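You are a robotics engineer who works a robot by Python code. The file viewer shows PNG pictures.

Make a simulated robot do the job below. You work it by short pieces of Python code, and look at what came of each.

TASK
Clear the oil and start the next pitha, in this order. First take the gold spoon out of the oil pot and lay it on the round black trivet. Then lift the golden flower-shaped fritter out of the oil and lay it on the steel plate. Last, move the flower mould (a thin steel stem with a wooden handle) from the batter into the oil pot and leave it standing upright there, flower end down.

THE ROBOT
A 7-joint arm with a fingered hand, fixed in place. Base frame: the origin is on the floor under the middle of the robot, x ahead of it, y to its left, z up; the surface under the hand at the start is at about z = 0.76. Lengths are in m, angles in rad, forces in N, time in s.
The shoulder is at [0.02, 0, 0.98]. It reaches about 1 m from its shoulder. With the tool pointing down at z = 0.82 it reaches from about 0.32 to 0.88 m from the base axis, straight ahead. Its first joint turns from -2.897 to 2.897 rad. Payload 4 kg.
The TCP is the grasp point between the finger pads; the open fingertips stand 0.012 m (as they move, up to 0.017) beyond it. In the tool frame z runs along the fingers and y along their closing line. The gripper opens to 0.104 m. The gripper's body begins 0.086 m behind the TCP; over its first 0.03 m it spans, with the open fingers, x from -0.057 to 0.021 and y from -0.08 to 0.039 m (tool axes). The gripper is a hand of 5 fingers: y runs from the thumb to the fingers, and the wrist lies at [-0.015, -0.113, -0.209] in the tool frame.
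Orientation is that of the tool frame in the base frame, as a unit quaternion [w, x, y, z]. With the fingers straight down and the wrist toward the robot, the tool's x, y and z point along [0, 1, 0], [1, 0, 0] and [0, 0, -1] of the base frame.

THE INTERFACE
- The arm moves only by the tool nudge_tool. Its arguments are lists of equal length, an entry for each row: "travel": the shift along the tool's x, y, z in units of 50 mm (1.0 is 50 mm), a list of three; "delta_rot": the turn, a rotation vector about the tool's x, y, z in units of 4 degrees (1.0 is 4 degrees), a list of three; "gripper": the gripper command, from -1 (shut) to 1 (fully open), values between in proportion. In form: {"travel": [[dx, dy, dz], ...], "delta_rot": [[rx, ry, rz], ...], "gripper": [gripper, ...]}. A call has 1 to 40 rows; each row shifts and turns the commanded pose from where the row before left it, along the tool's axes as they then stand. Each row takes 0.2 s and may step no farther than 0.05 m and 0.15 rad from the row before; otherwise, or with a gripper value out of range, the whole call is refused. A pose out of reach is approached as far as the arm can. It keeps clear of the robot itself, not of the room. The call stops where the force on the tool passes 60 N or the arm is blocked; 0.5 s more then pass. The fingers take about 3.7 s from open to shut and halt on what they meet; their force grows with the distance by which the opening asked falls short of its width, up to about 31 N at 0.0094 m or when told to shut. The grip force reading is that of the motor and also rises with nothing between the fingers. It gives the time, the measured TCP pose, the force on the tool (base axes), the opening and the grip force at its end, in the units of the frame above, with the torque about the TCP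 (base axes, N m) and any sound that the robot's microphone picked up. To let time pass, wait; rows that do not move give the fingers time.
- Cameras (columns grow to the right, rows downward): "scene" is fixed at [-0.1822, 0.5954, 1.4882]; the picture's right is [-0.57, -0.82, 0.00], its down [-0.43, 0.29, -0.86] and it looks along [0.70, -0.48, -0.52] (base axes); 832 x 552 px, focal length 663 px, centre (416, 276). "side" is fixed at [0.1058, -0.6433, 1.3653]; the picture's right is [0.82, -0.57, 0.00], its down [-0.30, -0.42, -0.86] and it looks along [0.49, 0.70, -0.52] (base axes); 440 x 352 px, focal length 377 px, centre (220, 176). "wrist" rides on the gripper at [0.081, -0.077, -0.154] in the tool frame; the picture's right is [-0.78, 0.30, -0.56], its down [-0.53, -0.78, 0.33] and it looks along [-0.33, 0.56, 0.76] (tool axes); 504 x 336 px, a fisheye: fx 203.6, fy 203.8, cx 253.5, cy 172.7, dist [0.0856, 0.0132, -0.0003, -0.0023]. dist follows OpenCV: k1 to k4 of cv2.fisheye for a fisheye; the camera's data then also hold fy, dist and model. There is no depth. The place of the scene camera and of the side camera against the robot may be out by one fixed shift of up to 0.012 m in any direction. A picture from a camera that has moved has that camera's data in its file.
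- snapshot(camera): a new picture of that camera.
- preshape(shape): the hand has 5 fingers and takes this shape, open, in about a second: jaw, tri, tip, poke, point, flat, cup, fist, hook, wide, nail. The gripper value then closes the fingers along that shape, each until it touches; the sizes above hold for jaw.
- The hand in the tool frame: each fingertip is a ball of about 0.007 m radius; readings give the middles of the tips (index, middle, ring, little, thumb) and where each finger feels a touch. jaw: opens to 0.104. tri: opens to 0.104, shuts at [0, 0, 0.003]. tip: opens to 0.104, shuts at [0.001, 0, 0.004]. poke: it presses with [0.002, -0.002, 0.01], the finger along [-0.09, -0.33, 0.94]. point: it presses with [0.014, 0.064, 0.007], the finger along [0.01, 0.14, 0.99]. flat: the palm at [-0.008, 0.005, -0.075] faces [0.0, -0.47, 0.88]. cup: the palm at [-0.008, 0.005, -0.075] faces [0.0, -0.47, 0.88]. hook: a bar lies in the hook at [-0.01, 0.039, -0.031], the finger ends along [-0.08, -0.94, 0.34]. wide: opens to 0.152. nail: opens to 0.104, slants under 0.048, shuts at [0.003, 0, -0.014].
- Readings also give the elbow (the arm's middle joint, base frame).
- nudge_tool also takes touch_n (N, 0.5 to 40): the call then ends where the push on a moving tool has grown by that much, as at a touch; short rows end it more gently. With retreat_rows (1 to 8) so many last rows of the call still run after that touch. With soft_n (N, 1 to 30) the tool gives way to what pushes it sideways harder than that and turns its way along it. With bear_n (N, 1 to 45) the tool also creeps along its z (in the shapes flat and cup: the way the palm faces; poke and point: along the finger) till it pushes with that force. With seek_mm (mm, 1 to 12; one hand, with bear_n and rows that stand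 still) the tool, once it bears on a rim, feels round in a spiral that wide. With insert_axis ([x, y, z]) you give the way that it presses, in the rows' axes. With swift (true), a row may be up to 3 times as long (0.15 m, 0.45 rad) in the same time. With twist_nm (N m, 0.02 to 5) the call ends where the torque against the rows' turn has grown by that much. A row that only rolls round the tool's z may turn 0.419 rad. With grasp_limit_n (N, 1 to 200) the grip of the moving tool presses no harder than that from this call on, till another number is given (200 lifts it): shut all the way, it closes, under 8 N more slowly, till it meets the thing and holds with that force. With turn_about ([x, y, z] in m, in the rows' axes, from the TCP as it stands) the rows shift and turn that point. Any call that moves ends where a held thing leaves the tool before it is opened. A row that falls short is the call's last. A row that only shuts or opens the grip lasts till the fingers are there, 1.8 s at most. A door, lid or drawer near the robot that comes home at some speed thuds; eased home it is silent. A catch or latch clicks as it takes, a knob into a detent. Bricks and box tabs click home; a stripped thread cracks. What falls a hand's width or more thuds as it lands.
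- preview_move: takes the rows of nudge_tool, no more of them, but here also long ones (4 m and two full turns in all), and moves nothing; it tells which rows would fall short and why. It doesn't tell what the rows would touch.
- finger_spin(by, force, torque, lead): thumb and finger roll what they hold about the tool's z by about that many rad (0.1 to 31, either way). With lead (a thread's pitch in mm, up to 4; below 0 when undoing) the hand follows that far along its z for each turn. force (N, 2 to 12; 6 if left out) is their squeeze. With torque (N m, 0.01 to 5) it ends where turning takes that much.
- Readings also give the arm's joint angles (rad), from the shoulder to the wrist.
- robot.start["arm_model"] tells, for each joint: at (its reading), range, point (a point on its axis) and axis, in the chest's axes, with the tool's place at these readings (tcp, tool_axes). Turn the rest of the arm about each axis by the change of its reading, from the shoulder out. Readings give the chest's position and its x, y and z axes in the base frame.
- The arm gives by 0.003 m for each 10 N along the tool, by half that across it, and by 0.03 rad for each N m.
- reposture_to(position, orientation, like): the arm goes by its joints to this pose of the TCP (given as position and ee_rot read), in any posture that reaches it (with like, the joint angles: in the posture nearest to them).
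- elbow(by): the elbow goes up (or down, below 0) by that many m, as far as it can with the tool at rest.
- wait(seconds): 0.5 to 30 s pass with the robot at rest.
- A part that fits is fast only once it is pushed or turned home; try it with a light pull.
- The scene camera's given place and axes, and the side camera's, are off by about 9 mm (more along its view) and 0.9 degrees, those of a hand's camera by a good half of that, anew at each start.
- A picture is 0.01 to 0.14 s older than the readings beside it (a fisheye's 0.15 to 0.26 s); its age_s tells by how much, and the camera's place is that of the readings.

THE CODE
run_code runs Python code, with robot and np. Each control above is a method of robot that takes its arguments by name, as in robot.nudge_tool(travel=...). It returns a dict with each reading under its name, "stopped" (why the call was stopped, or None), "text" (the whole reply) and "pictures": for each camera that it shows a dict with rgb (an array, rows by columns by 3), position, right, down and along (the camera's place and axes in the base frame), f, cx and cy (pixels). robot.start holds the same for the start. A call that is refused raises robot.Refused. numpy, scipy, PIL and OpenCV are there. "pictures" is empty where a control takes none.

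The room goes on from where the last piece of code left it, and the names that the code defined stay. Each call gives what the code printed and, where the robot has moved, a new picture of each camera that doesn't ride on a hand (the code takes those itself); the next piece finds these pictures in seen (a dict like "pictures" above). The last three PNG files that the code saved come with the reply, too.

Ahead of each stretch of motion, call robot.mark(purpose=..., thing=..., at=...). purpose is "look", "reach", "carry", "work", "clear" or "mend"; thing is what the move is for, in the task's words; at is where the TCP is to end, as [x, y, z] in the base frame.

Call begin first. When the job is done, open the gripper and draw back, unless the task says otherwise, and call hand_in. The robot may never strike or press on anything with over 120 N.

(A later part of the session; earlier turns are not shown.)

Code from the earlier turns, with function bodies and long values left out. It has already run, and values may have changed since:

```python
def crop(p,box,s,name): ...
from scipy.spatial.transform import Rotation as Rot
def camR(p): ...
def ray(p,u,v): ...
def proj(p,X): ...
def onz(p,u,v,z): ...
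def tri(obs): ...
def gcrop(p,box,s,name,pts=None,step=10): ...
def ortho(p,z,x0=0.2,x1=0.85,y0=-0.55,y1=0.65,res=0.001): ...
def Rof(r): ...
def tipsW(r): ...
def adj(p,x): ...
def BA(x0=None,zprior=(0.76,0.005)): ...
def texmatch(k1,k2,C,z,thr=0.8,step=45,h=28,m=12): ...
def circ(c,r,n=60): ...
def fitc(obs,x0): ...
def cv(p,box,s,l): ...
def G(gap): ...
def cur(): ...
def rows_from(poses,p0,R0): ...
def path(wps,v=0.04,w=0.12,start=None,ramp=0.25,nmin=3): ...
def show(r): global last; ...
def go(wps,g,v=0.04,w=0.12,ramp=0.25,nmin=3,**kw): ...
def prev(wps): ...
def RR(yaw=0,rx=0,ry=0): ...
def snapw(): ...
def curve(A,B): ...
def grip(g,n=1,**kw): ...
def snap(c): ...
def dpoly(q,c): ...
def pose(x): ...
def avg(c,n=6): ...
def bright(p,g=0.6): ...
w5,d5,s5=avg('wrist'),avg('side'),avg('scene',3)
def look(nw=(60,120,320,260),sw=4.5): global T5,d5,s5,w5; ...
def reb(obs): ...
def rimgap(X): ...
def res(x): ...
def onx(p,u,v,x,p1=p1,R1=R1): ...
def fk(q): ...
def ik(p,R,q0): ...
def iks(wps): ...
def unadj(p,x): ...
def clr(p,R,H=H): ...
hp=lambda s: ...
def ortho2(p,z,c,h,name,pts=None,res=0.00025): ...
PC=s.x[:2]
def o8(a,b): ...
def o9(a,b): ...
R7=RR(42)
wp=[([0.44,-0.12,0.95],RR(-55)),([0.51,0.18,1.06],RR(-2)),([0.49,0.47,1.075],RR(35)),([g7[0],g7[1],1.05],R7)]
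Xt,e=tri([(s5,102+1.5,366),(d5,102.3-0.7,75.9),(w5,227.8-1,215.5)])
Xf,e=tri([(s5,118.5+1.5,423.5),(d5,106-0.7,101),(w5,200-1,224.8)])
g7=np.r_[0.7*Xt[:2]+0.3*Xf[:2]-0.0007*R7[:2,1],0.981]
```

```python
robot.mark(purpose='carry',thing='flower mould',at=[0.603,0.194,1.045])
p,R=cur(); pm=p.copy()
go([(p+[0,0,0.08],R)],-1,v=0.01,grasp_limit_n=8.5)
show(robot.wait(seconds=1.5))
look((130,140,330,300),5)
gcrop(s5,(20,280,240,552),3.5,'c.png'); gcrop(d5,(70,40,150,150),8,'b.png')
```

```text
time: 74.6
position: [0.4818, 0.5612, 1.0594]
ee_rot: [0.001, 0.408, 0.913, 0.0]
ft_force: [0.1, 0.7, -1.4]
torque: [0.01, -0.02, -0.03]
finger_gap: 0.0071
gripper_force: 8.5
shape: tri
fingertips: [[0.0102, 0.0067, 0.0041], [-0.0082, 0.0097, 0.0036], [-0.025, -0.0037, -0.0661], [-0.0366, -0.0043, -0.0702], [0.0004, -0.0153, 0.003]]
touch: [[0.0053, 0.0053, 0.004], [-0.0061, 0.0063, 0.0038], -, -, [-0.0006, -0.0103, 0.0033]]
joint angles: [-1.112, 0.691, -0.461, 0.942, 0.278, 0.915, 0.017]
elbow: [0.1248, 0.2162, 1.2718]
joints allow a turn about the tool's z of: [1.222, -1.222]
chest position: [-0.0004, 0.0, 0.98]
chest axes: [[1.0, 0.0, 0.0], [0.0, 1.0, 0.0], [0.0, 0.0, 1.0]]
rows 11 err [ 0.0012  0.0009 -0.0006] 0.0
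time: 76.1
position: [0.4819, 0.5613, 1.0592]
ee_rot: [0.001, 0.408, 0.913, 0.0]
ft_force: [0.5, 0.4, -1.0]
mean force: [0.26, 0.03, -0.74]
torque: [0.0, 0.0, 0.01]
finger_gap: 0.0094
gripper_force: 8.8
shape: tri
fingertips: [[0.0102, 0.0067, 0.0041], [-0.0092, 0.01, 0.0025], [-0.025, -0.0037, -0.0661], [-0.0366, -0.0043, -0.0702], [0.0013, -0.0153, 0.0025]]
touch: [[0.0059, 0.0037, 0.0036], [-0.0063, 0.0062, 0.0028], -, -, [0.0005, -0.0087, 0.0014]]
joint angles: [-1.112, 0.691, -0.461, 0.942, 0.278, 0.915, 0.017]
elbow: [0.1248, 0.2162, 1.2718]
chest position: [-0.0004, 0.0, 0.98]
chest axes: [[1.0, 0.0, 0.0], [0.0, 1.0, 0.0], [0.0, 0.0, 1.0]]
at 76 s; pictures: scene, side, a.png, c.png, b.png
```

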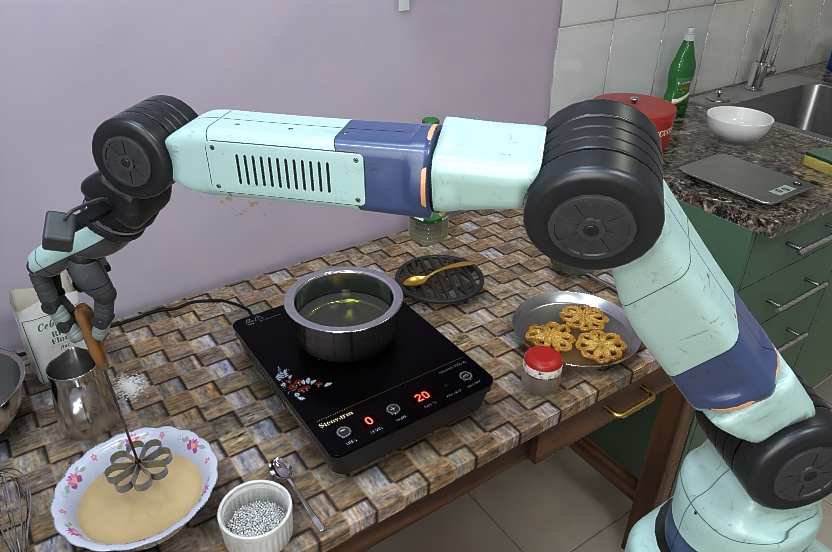

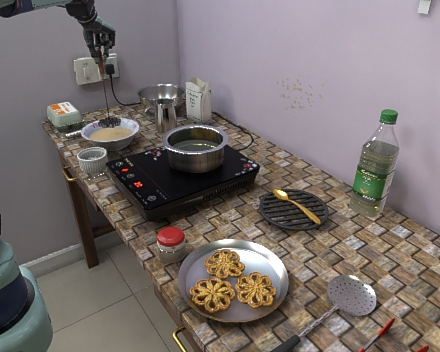

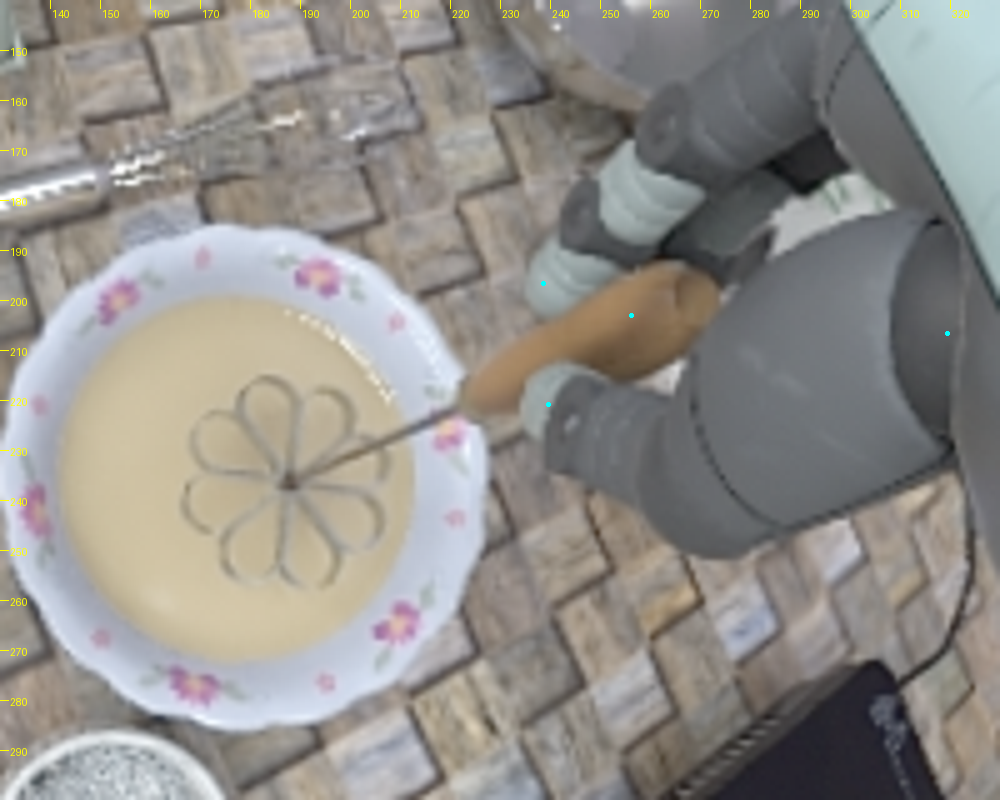

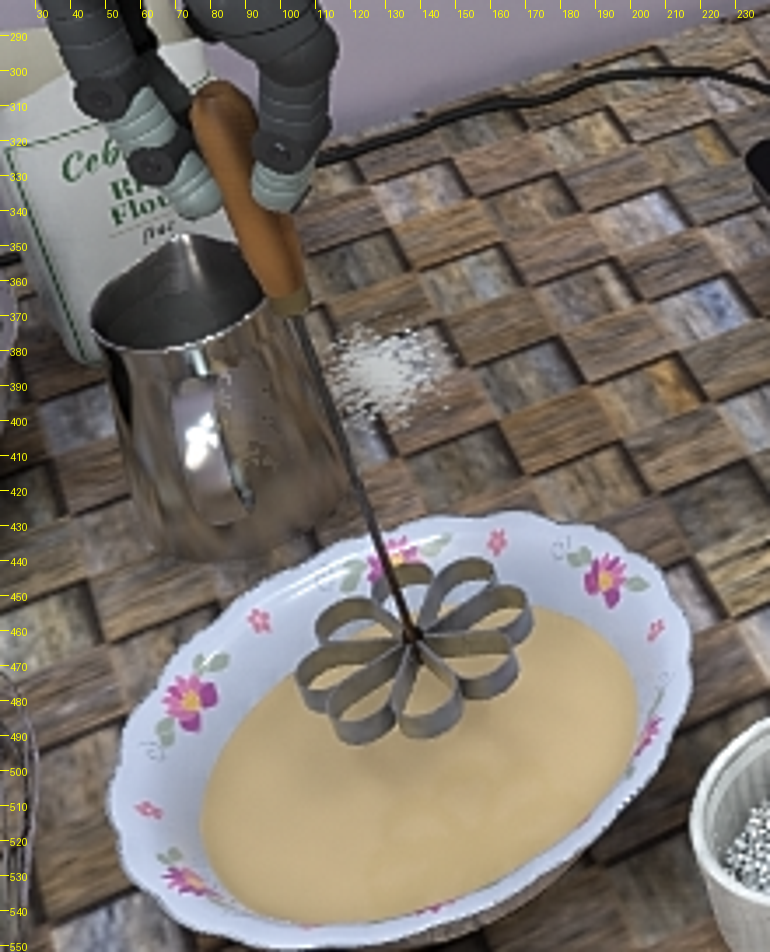

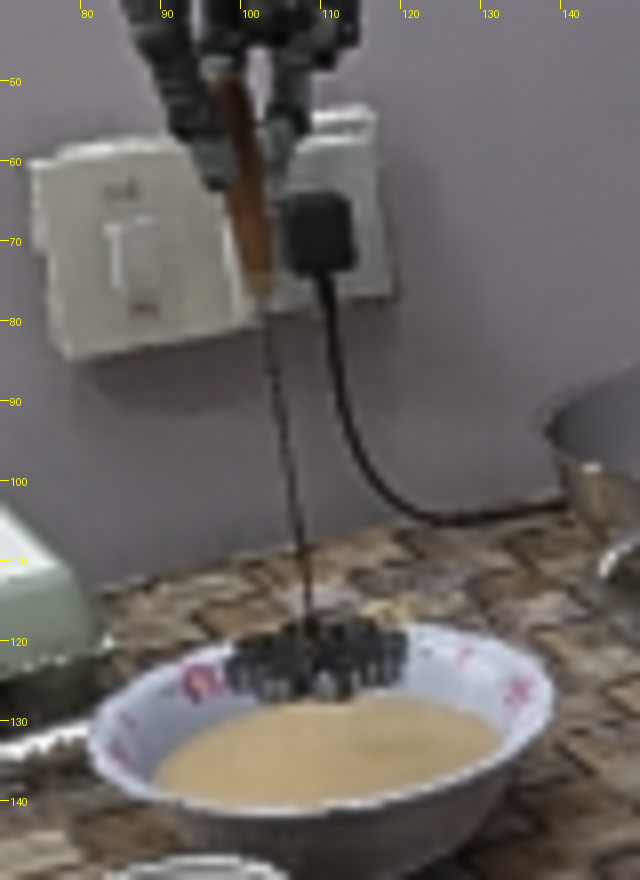

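```python
p,R=cur()
Xh,e=tri([(s5,138+1.5,461.4),(d5,109.2-0.7,120),(w5,188-1,236.3)]); print(Xh,e)
Xf,e=tri([(s5,103.5+1.5,367.5),(d5,102.7-0.7,78),(w5,224-1,220)]); print(Xf,e)
hub=(Xh-p)@R; ax=(Xh-Xf)@R; ax/=np.linalg.norm(ax); print(hub,ax)
def level(R,ax):
    a=R@ax; v=np.cross(a,[0,0,-1]); return Rot.from_rotvec(v/np.linalg.norm(v)*np.arcsin(np.linalg.norm(v))).as_matrix()@R
R8=level(RR(20),ax); g8=np.r_[PC-(R8@hub)[:2],1.145]; print(g8)
go([(p+[0.015,-0.05,0.06],RR(39)),([0.555,0.35,1.16],level(RR(28),ax)),(g8,R8)],-1,v=0.022,ramp=0.3)
look((130,140,330,300),5)
gcrop(s5,(260,100,420,370),3.7,'c.png'); gcrop(d5,(150,10,250,180),6,'b.png')
```

```text
[0.4781 0.552  0.8565] [array([ 0. , -0.8]), array([0. , 0.2]), array([-0.4, -0.1])]
[0.4822 0.5577 1.0012] [array([0.9, 1.8]), array([ 0.5, -0.8]), array([-0.6,  0. ])]
[-0.00402331 -0.00920021  0.20270024] [-0.00860877 -0.04814567  0.99880323]
[0.6022058  0.19610074 1.145     ]
time: 82.1
position: [0.6041, 0.1938, 1.1446]
ee_rot: [0.009, 0.572, 0.82, 0.024]
ft_force: [-0.6, 0.1, -0.8]
torque: [-0.03, -0.03, 0.0]
finger_gap: 0.0081
gripper_force: 8.4
shape: tri
fingertips: [[0.009, 0.0074, 0.0045], [-0.0089, 0.0101, 0.0048], [-0.025, -0.0037, -0.0661], [-0.0366, -0.0043, -0.0702], [0.0009, -0.0147, 0.0031]]
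touch: [[0.0047, 0.0037, 0.0039], [-0.0058, 0.0061, 0.004], -, -, [0.0008, -0.009, 0.003]]
joint angles: [-0.703, 0.344, -0.599, 1.257, 0.377, 0.925, -0.271]
elbow: [0.1179, 0.0809, 1.338]
joints allow a turn about the tool's z of: [1.92, -1.571]
chest position: [-0.0004, 0.0, 0.98]
chest axes: [[1.0, 0.0, 0.0], [0.0, 1.0, 0.0], [0.0, 0.0, 1.0]]
rows 28 err [ 0.0019 -0.0023 -0.0004] 0.33
at 82 s; pictures: scene, side, a.png, c.png, b.png
```

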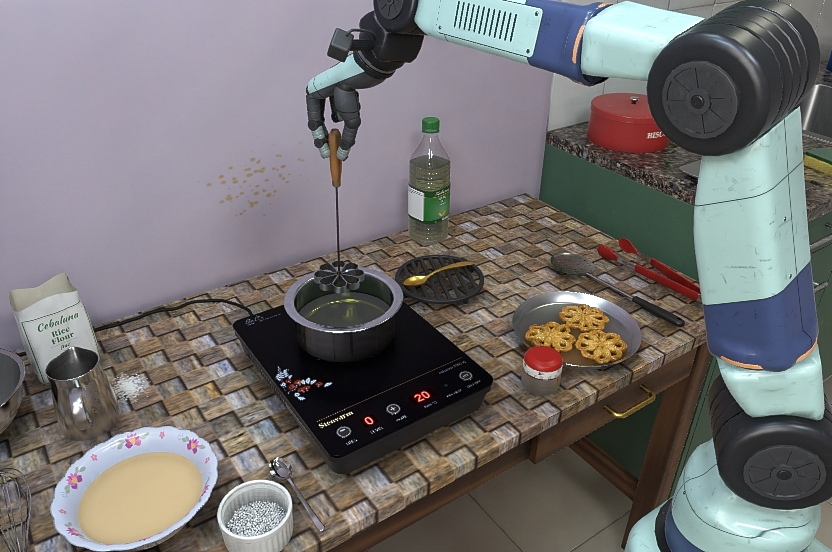

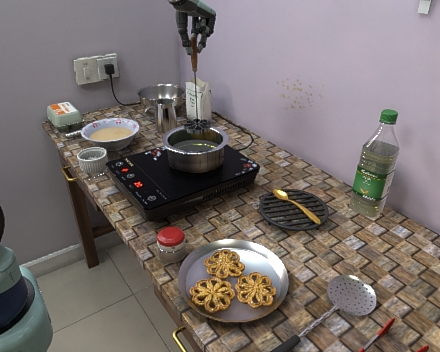

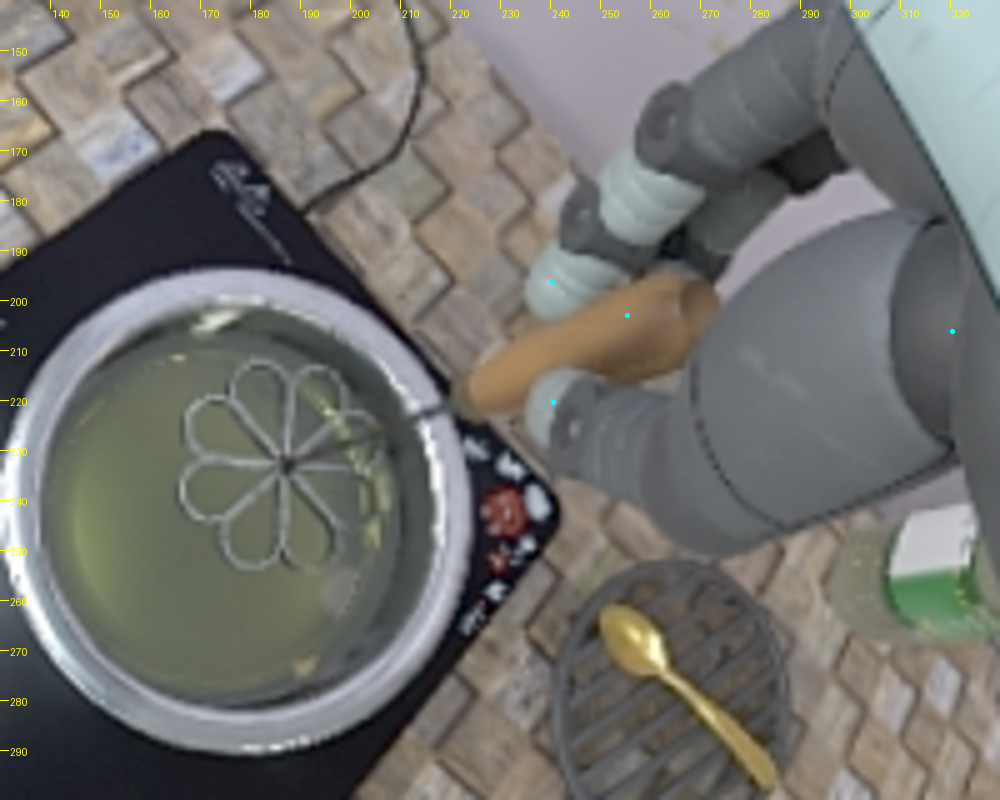

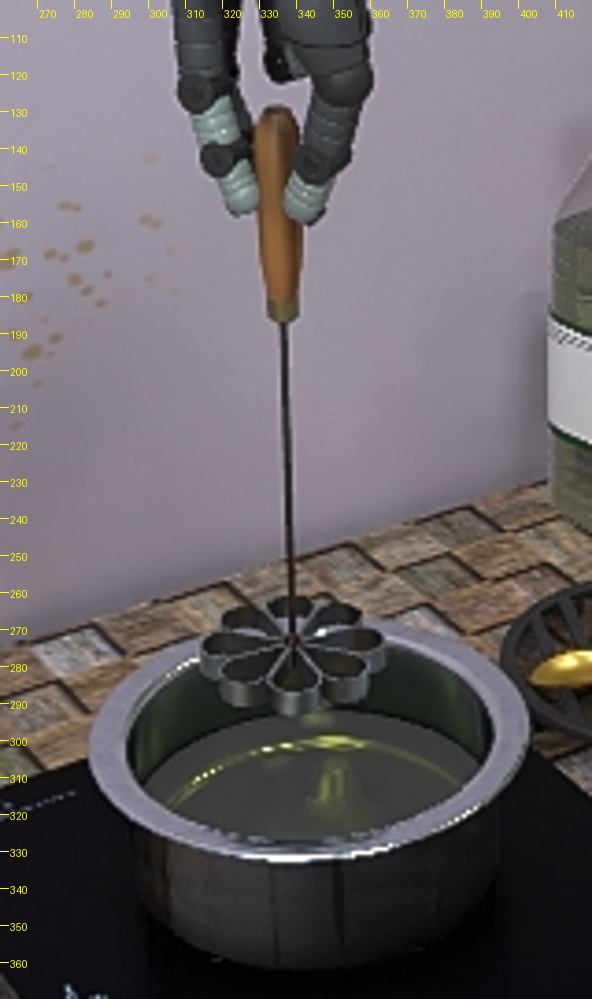

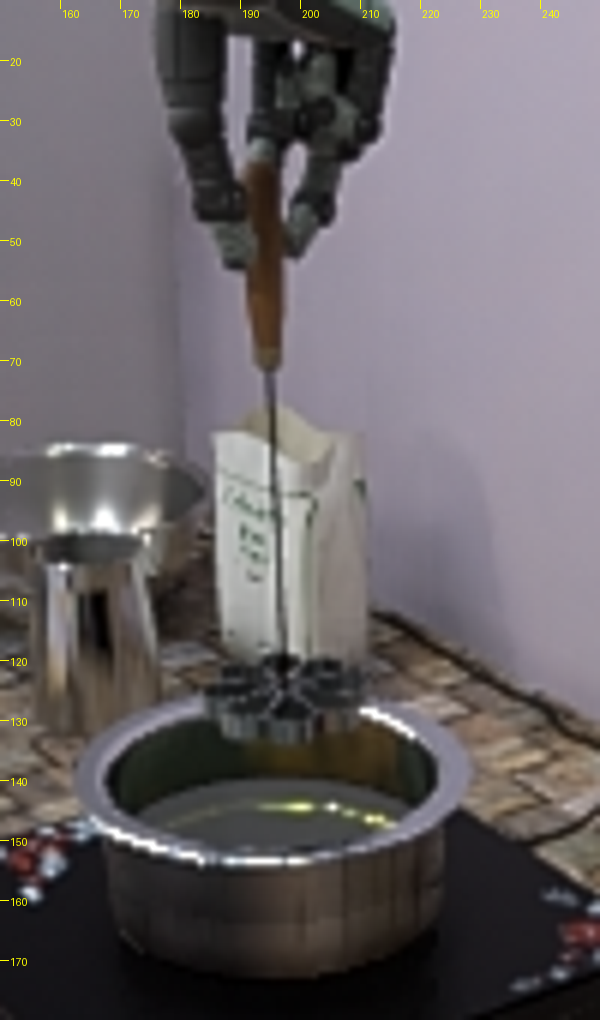

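```python
p,R=cur()
Xh,e=tri([(s5,339,273),(d5,197.4,122.5),(w5,187.2-1,233)]); print(Xh,e)
Xf,e=tri([(s5,336.5,185.7),(d5,194.7,71),(w5,223-1,219.5)]); print(Xf,e)
hub=(Xh-p)@R; a_=(Xh-Xf)/np.linalg.norm(Xh-Xf); print(a_); ax=a_@R
assert abs(a_[2])>0.997
R8=level(R,ax); g8=np.r_[PC-(R8@hub)[:2],1.038]; print(g8)
robot.mark(purpose='carry',thing='flower mould',at=g8.tolist())
tr1,dr1=path([(g8+[0,0,0.06],R8),(g8+[0,0,0.025],R8)],v=0.005,ramp=0.001)
tr2,dr2=path([(g8,R8)],v=0.002,ramp=0.001,start=(g8+[0,0,0.025],R8))
show(robot.nudge_tool(travel=tr1+tr2,delta_rot=dr1+dr2,gripper=[-1]*len(tr1+tr2),touch_n=1.8))
look((130,140,330,300),5)
gcrop(s5,(260,150,420,370),4.5,'c.png'); gcrop(d5,(150,50,250,180),7,'b.png')
```

```text
[0.6099 0.1968 0.9413] [array([-0.3, -0.5]), array([-0.8,  0.5]), array([ 1. , -0.3])]
[0.6054 0.1933 1.0882] [array([0.4, 0.7]), array([-0.3, -0.1]), array([ 0.9, -0.7])]
[ 0.03061004  0.02380781 -0.99924782]
[0.60394719 0.19599995 1.038     ]
time: 88.5
position: [0.6028, 0.1966, 1.0427]
ee_rot: [0.004, 0.572, 0.82, 0.007]
ft_force: [0.7, 1.4, 1.4]
torque: [0.0, 0.0, 0.0]
finger_gap: 0.0085
gripper_force: 8.2
shape: tri
fingertips: [[0.009, 0.0074, 0.0045], [-0.0089, 0.0101, 0.0048], [-0.025, -0.0037, -0.0661], [-0.0366, -0.0043, -0.0702], [0.0006, -0.0148, 0.0031]]
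touch: [[0.005, 0.0039, 0.0041], [-0.0059, 0.005, 0.0044], -, -, [0.0, -0.0081, 0.0031]]
joint angles: [-0.688, 0.389, -0.541, 1.452, 0.403, 0.717, -0.325]
elbow: [0.132, 0.0911, 1.3306]
joints allow a turn about the tool's z of: [2.094, -1.92]
chest position: [-0.0004, 0.0, 0.98]
chest axes: [[1.0, 0.0, 0.0], [0.0, 1.0, 0.0], [0.0, 0.0, 1.0]]
stopped in row 30: the force on the tool changed by as much as was asked; the commanded pose now lies on the row's line, as far along as the tool got
at 89 s; pictures: scene, side, a.png, c.png, b.png
```

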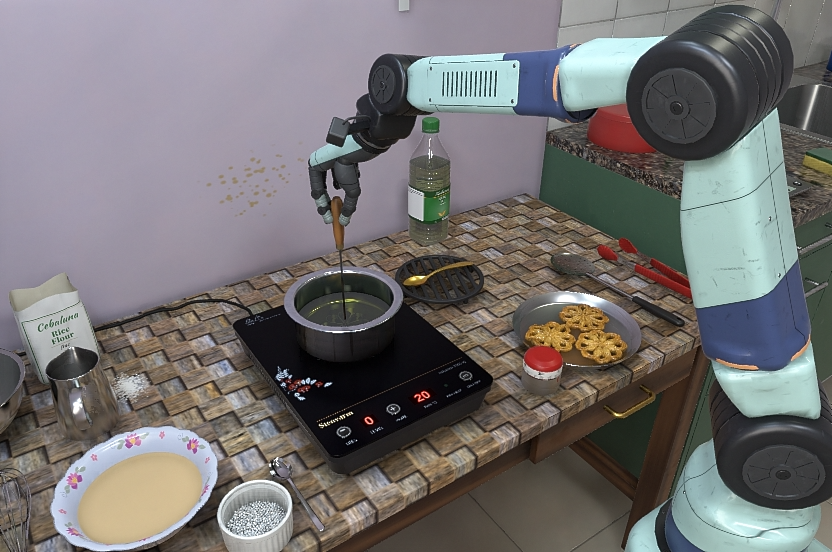

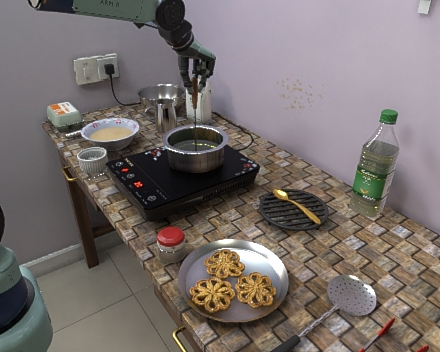

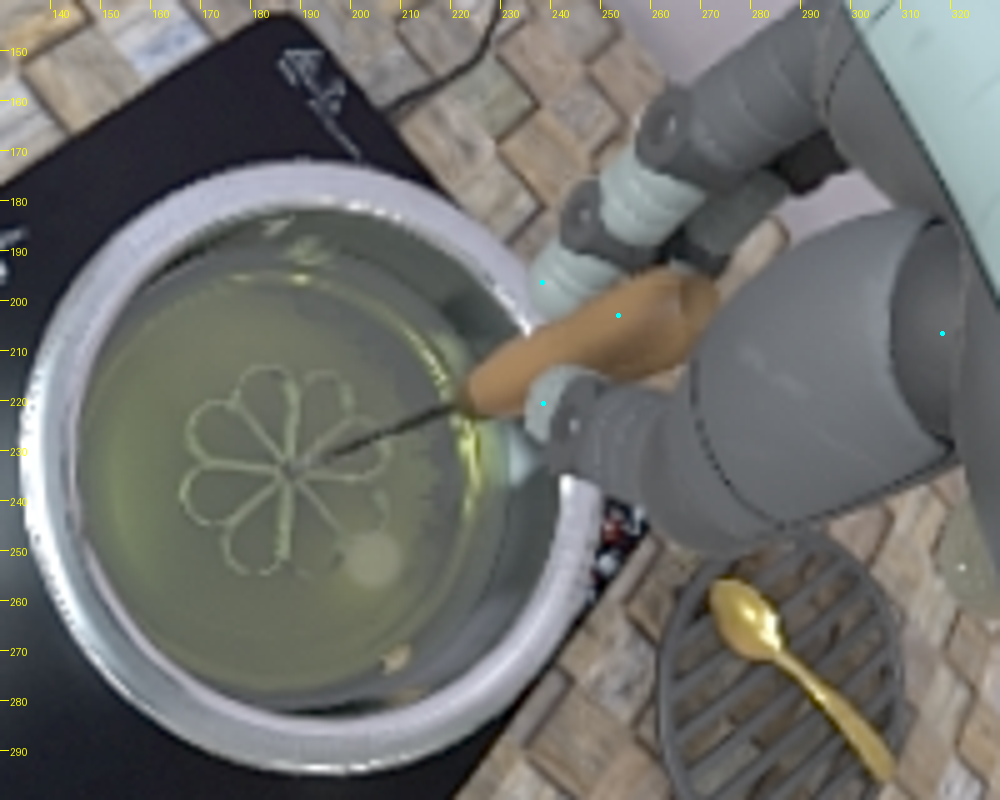

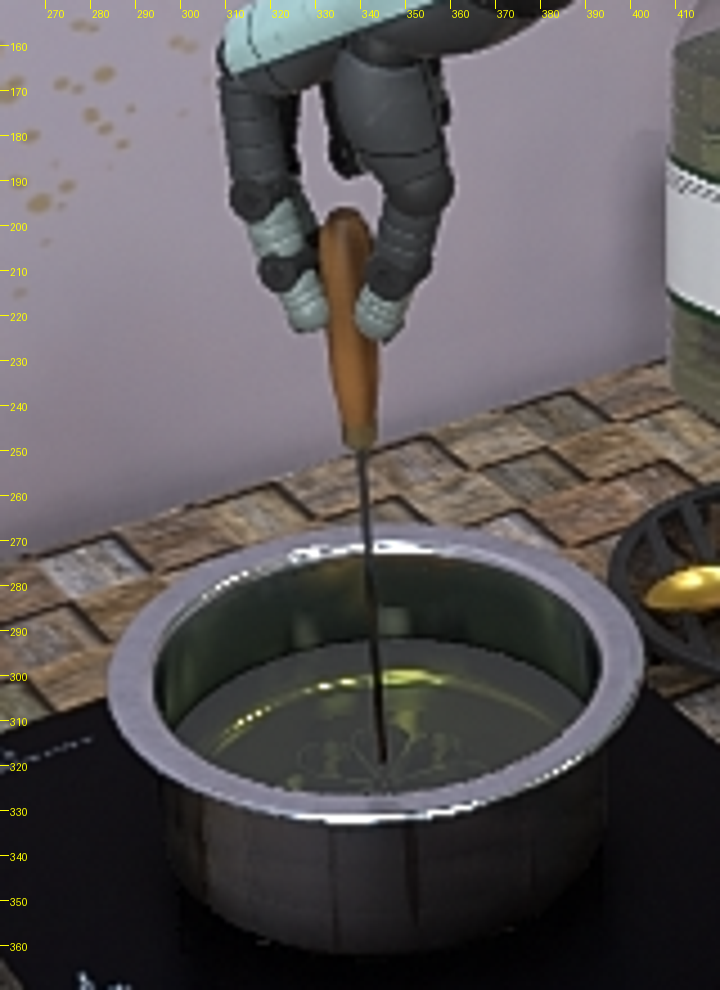

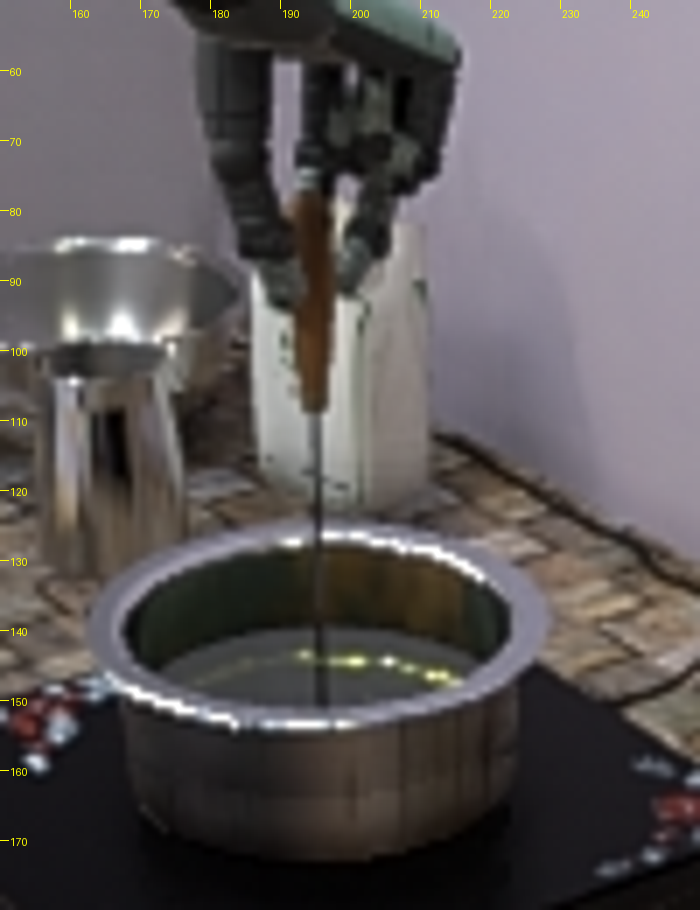

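```python
p,R=cur(); end=[0.50,0.08,1.21]
robot.mark(purpose='clear',thing='flower mould',at=end)
tr,dr=path([(p+[0,0,0.04],R),(p+[0,0,0.075],R),(end,RR(10))],v=0.025)
show(robot.nudge_tool(travel=[[0,0,0]]+tr,delta_rot=[[0,0,0]]+dr,gripper=[G(0.048)]+[1]*len(tr)))
show(robot.wait(seconds=2))
s5,d5,w5=avg('scene',3),avg('side',3),avg('wrist',2)
gcrop(s5,(260,170,660,400),3,'a.png'); gcrop(d5,(140,60,350,330),4,'b.png'); gcrop(w5,(0,0,504,336),2.4,'c.png',step=40)
```

```text
time: 92.9
position: [0.4994, 0.0806, 1.212]
ee_rot: [0.001, 0.643, 0.765, -0.001]
ft_force: [-0.4, -0.4, 0.2]
torque: [0.0, -0.04, -0.02]
finger_gap: 0.0978
gripper_force: 0.0
shape: tri
fingertips: [[0.009, 0.059, 0.003], [-0.0087, 0.0593, 0.004], [-0.0253, -0.0066, -0.0559], [-0.0373, -0.0078, -0.0615], [0.0, -0.059, 0.0005]]
joint angles: [-0.763, -0.005, -0.635, 1.414, 0.028, 1.087, -0.056]
elbow: [0.0189, -0.0013, 1.3615]
joints allow a turn about the tool's z of: [1.92, -1.571]
chest position: [-0.0004, 0.0, 0.98]
chest axes: [[1.0, 0.0, 0.0], [0.0, 1.0, 0.0], [0.0, 0.0, 1.0]]
time: 95.0
position: [0.4994, 0.0808, 1.2119]
ee_rot: [0.002, 0.643, 0.765, -0.001]
ft_force: [-0.4, -0.2, 0.4]
mean force: [-0.01, 0.12, -0.01]
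torque: [0.0, -0.04, -0.01]
finger_gap: 0.0978
gripper_force: 0.0
shape: tri
fingertips: [[0.009, 0.059, 0.003], [-0.0087, 0.0593, 0.004], [-0.0253, -0.0066, -0.0559], [-0.0373, -0.0078, -0.0615], [0.0, -0.059, 0.0005]]
joint angles: [-0.763, -0.005, -0.635, 1.414, 0.028, 1.087, -0.056]
elbow: [0.0189, -0.0013, 1.3615]
chest position: [-0.0004, 0.0, 0.98]
chest axes: [[1.0, 0.0, 0.0], [0.0, 1.0, 0.0], [0.0, 0.0, 1.0]]
at 97 s; pictures: scene, side, a.png, b.png, c.png
```

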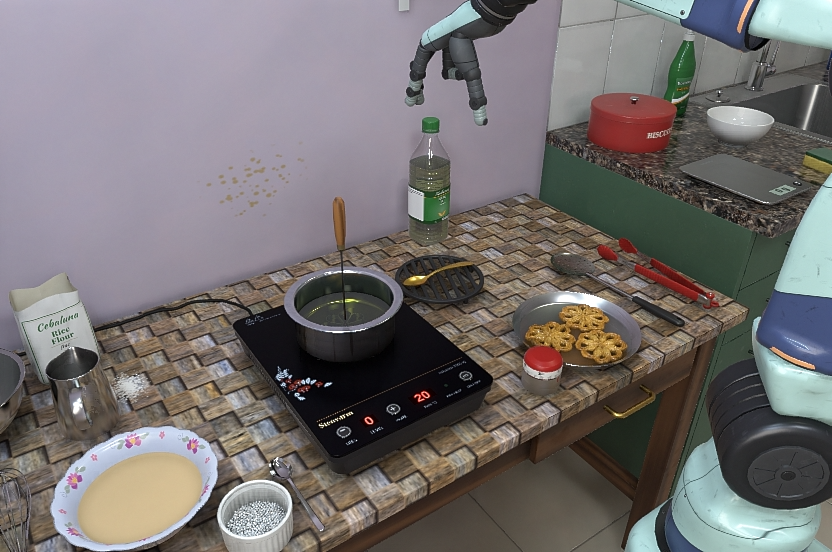

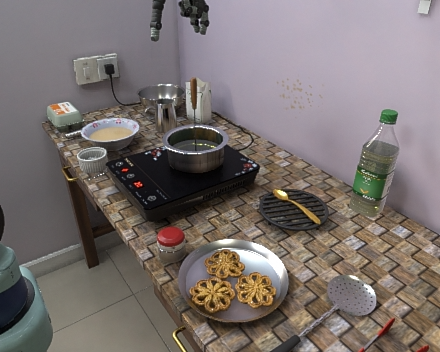

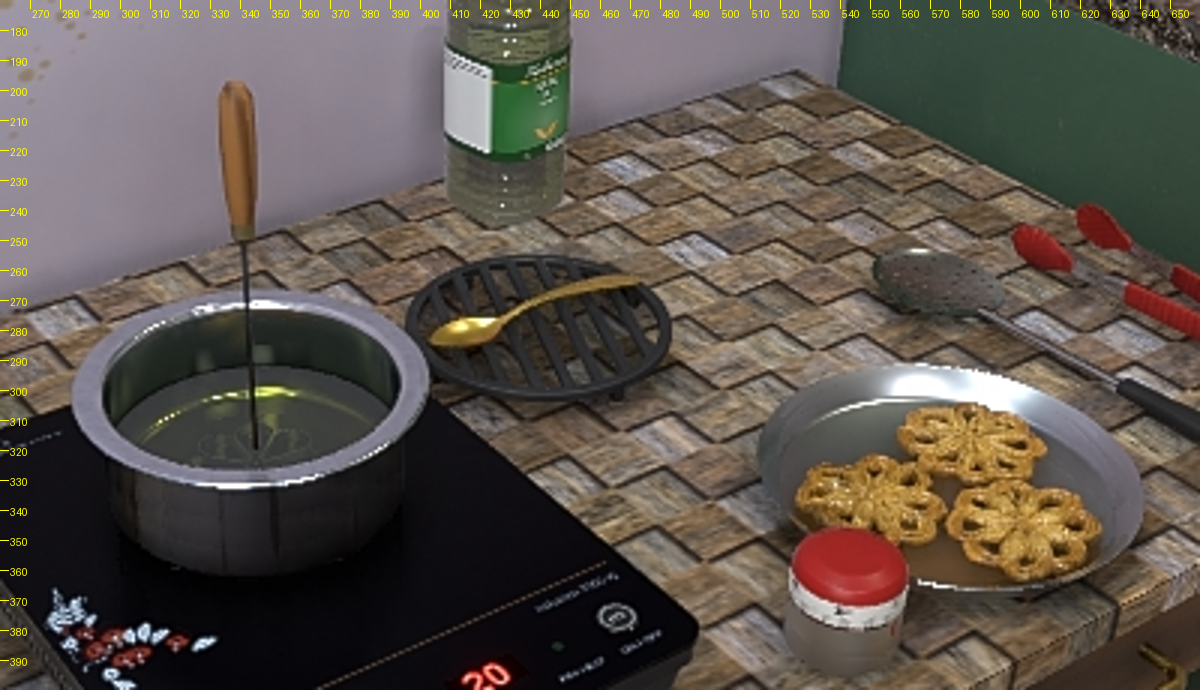

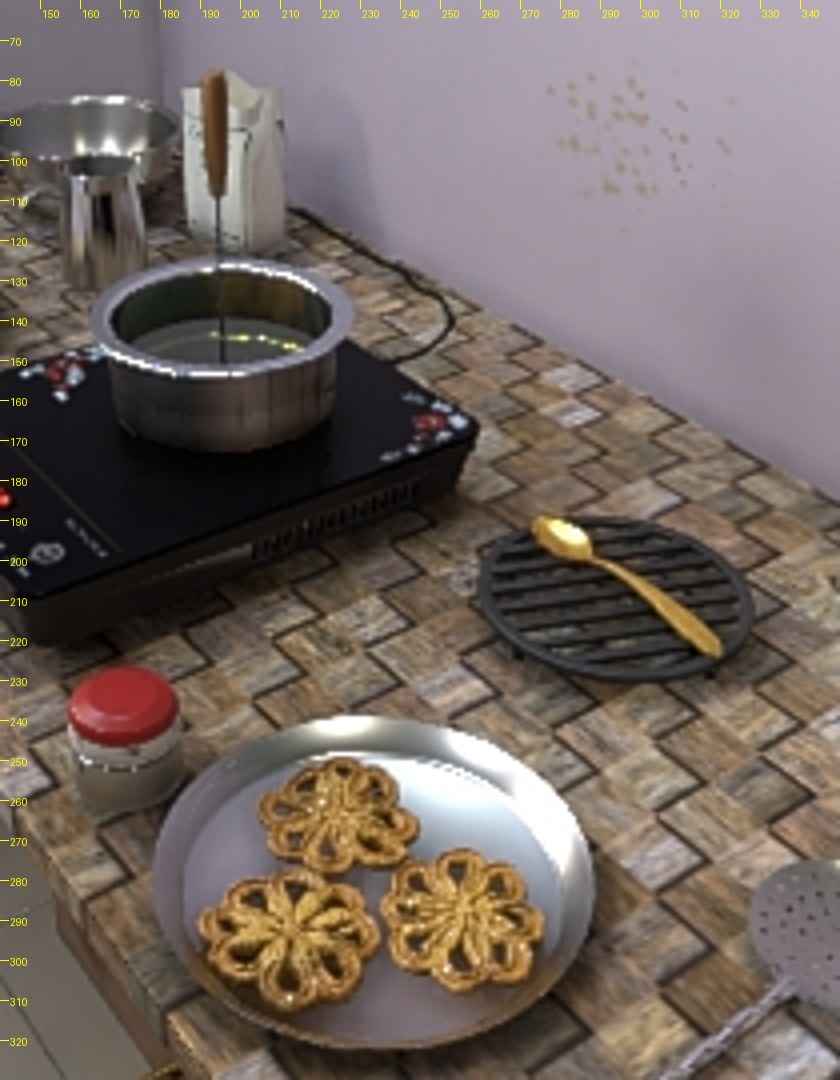

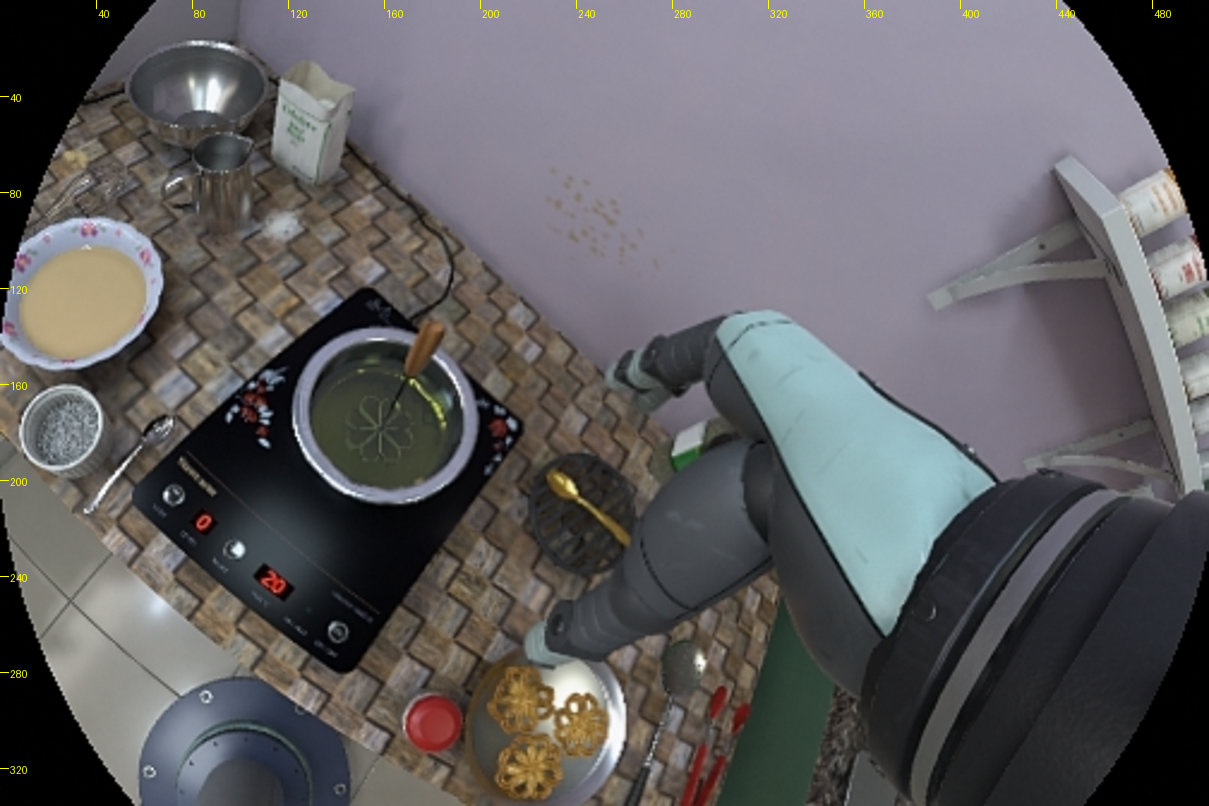

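Request:
hand_in()

```text
Handed in.
```

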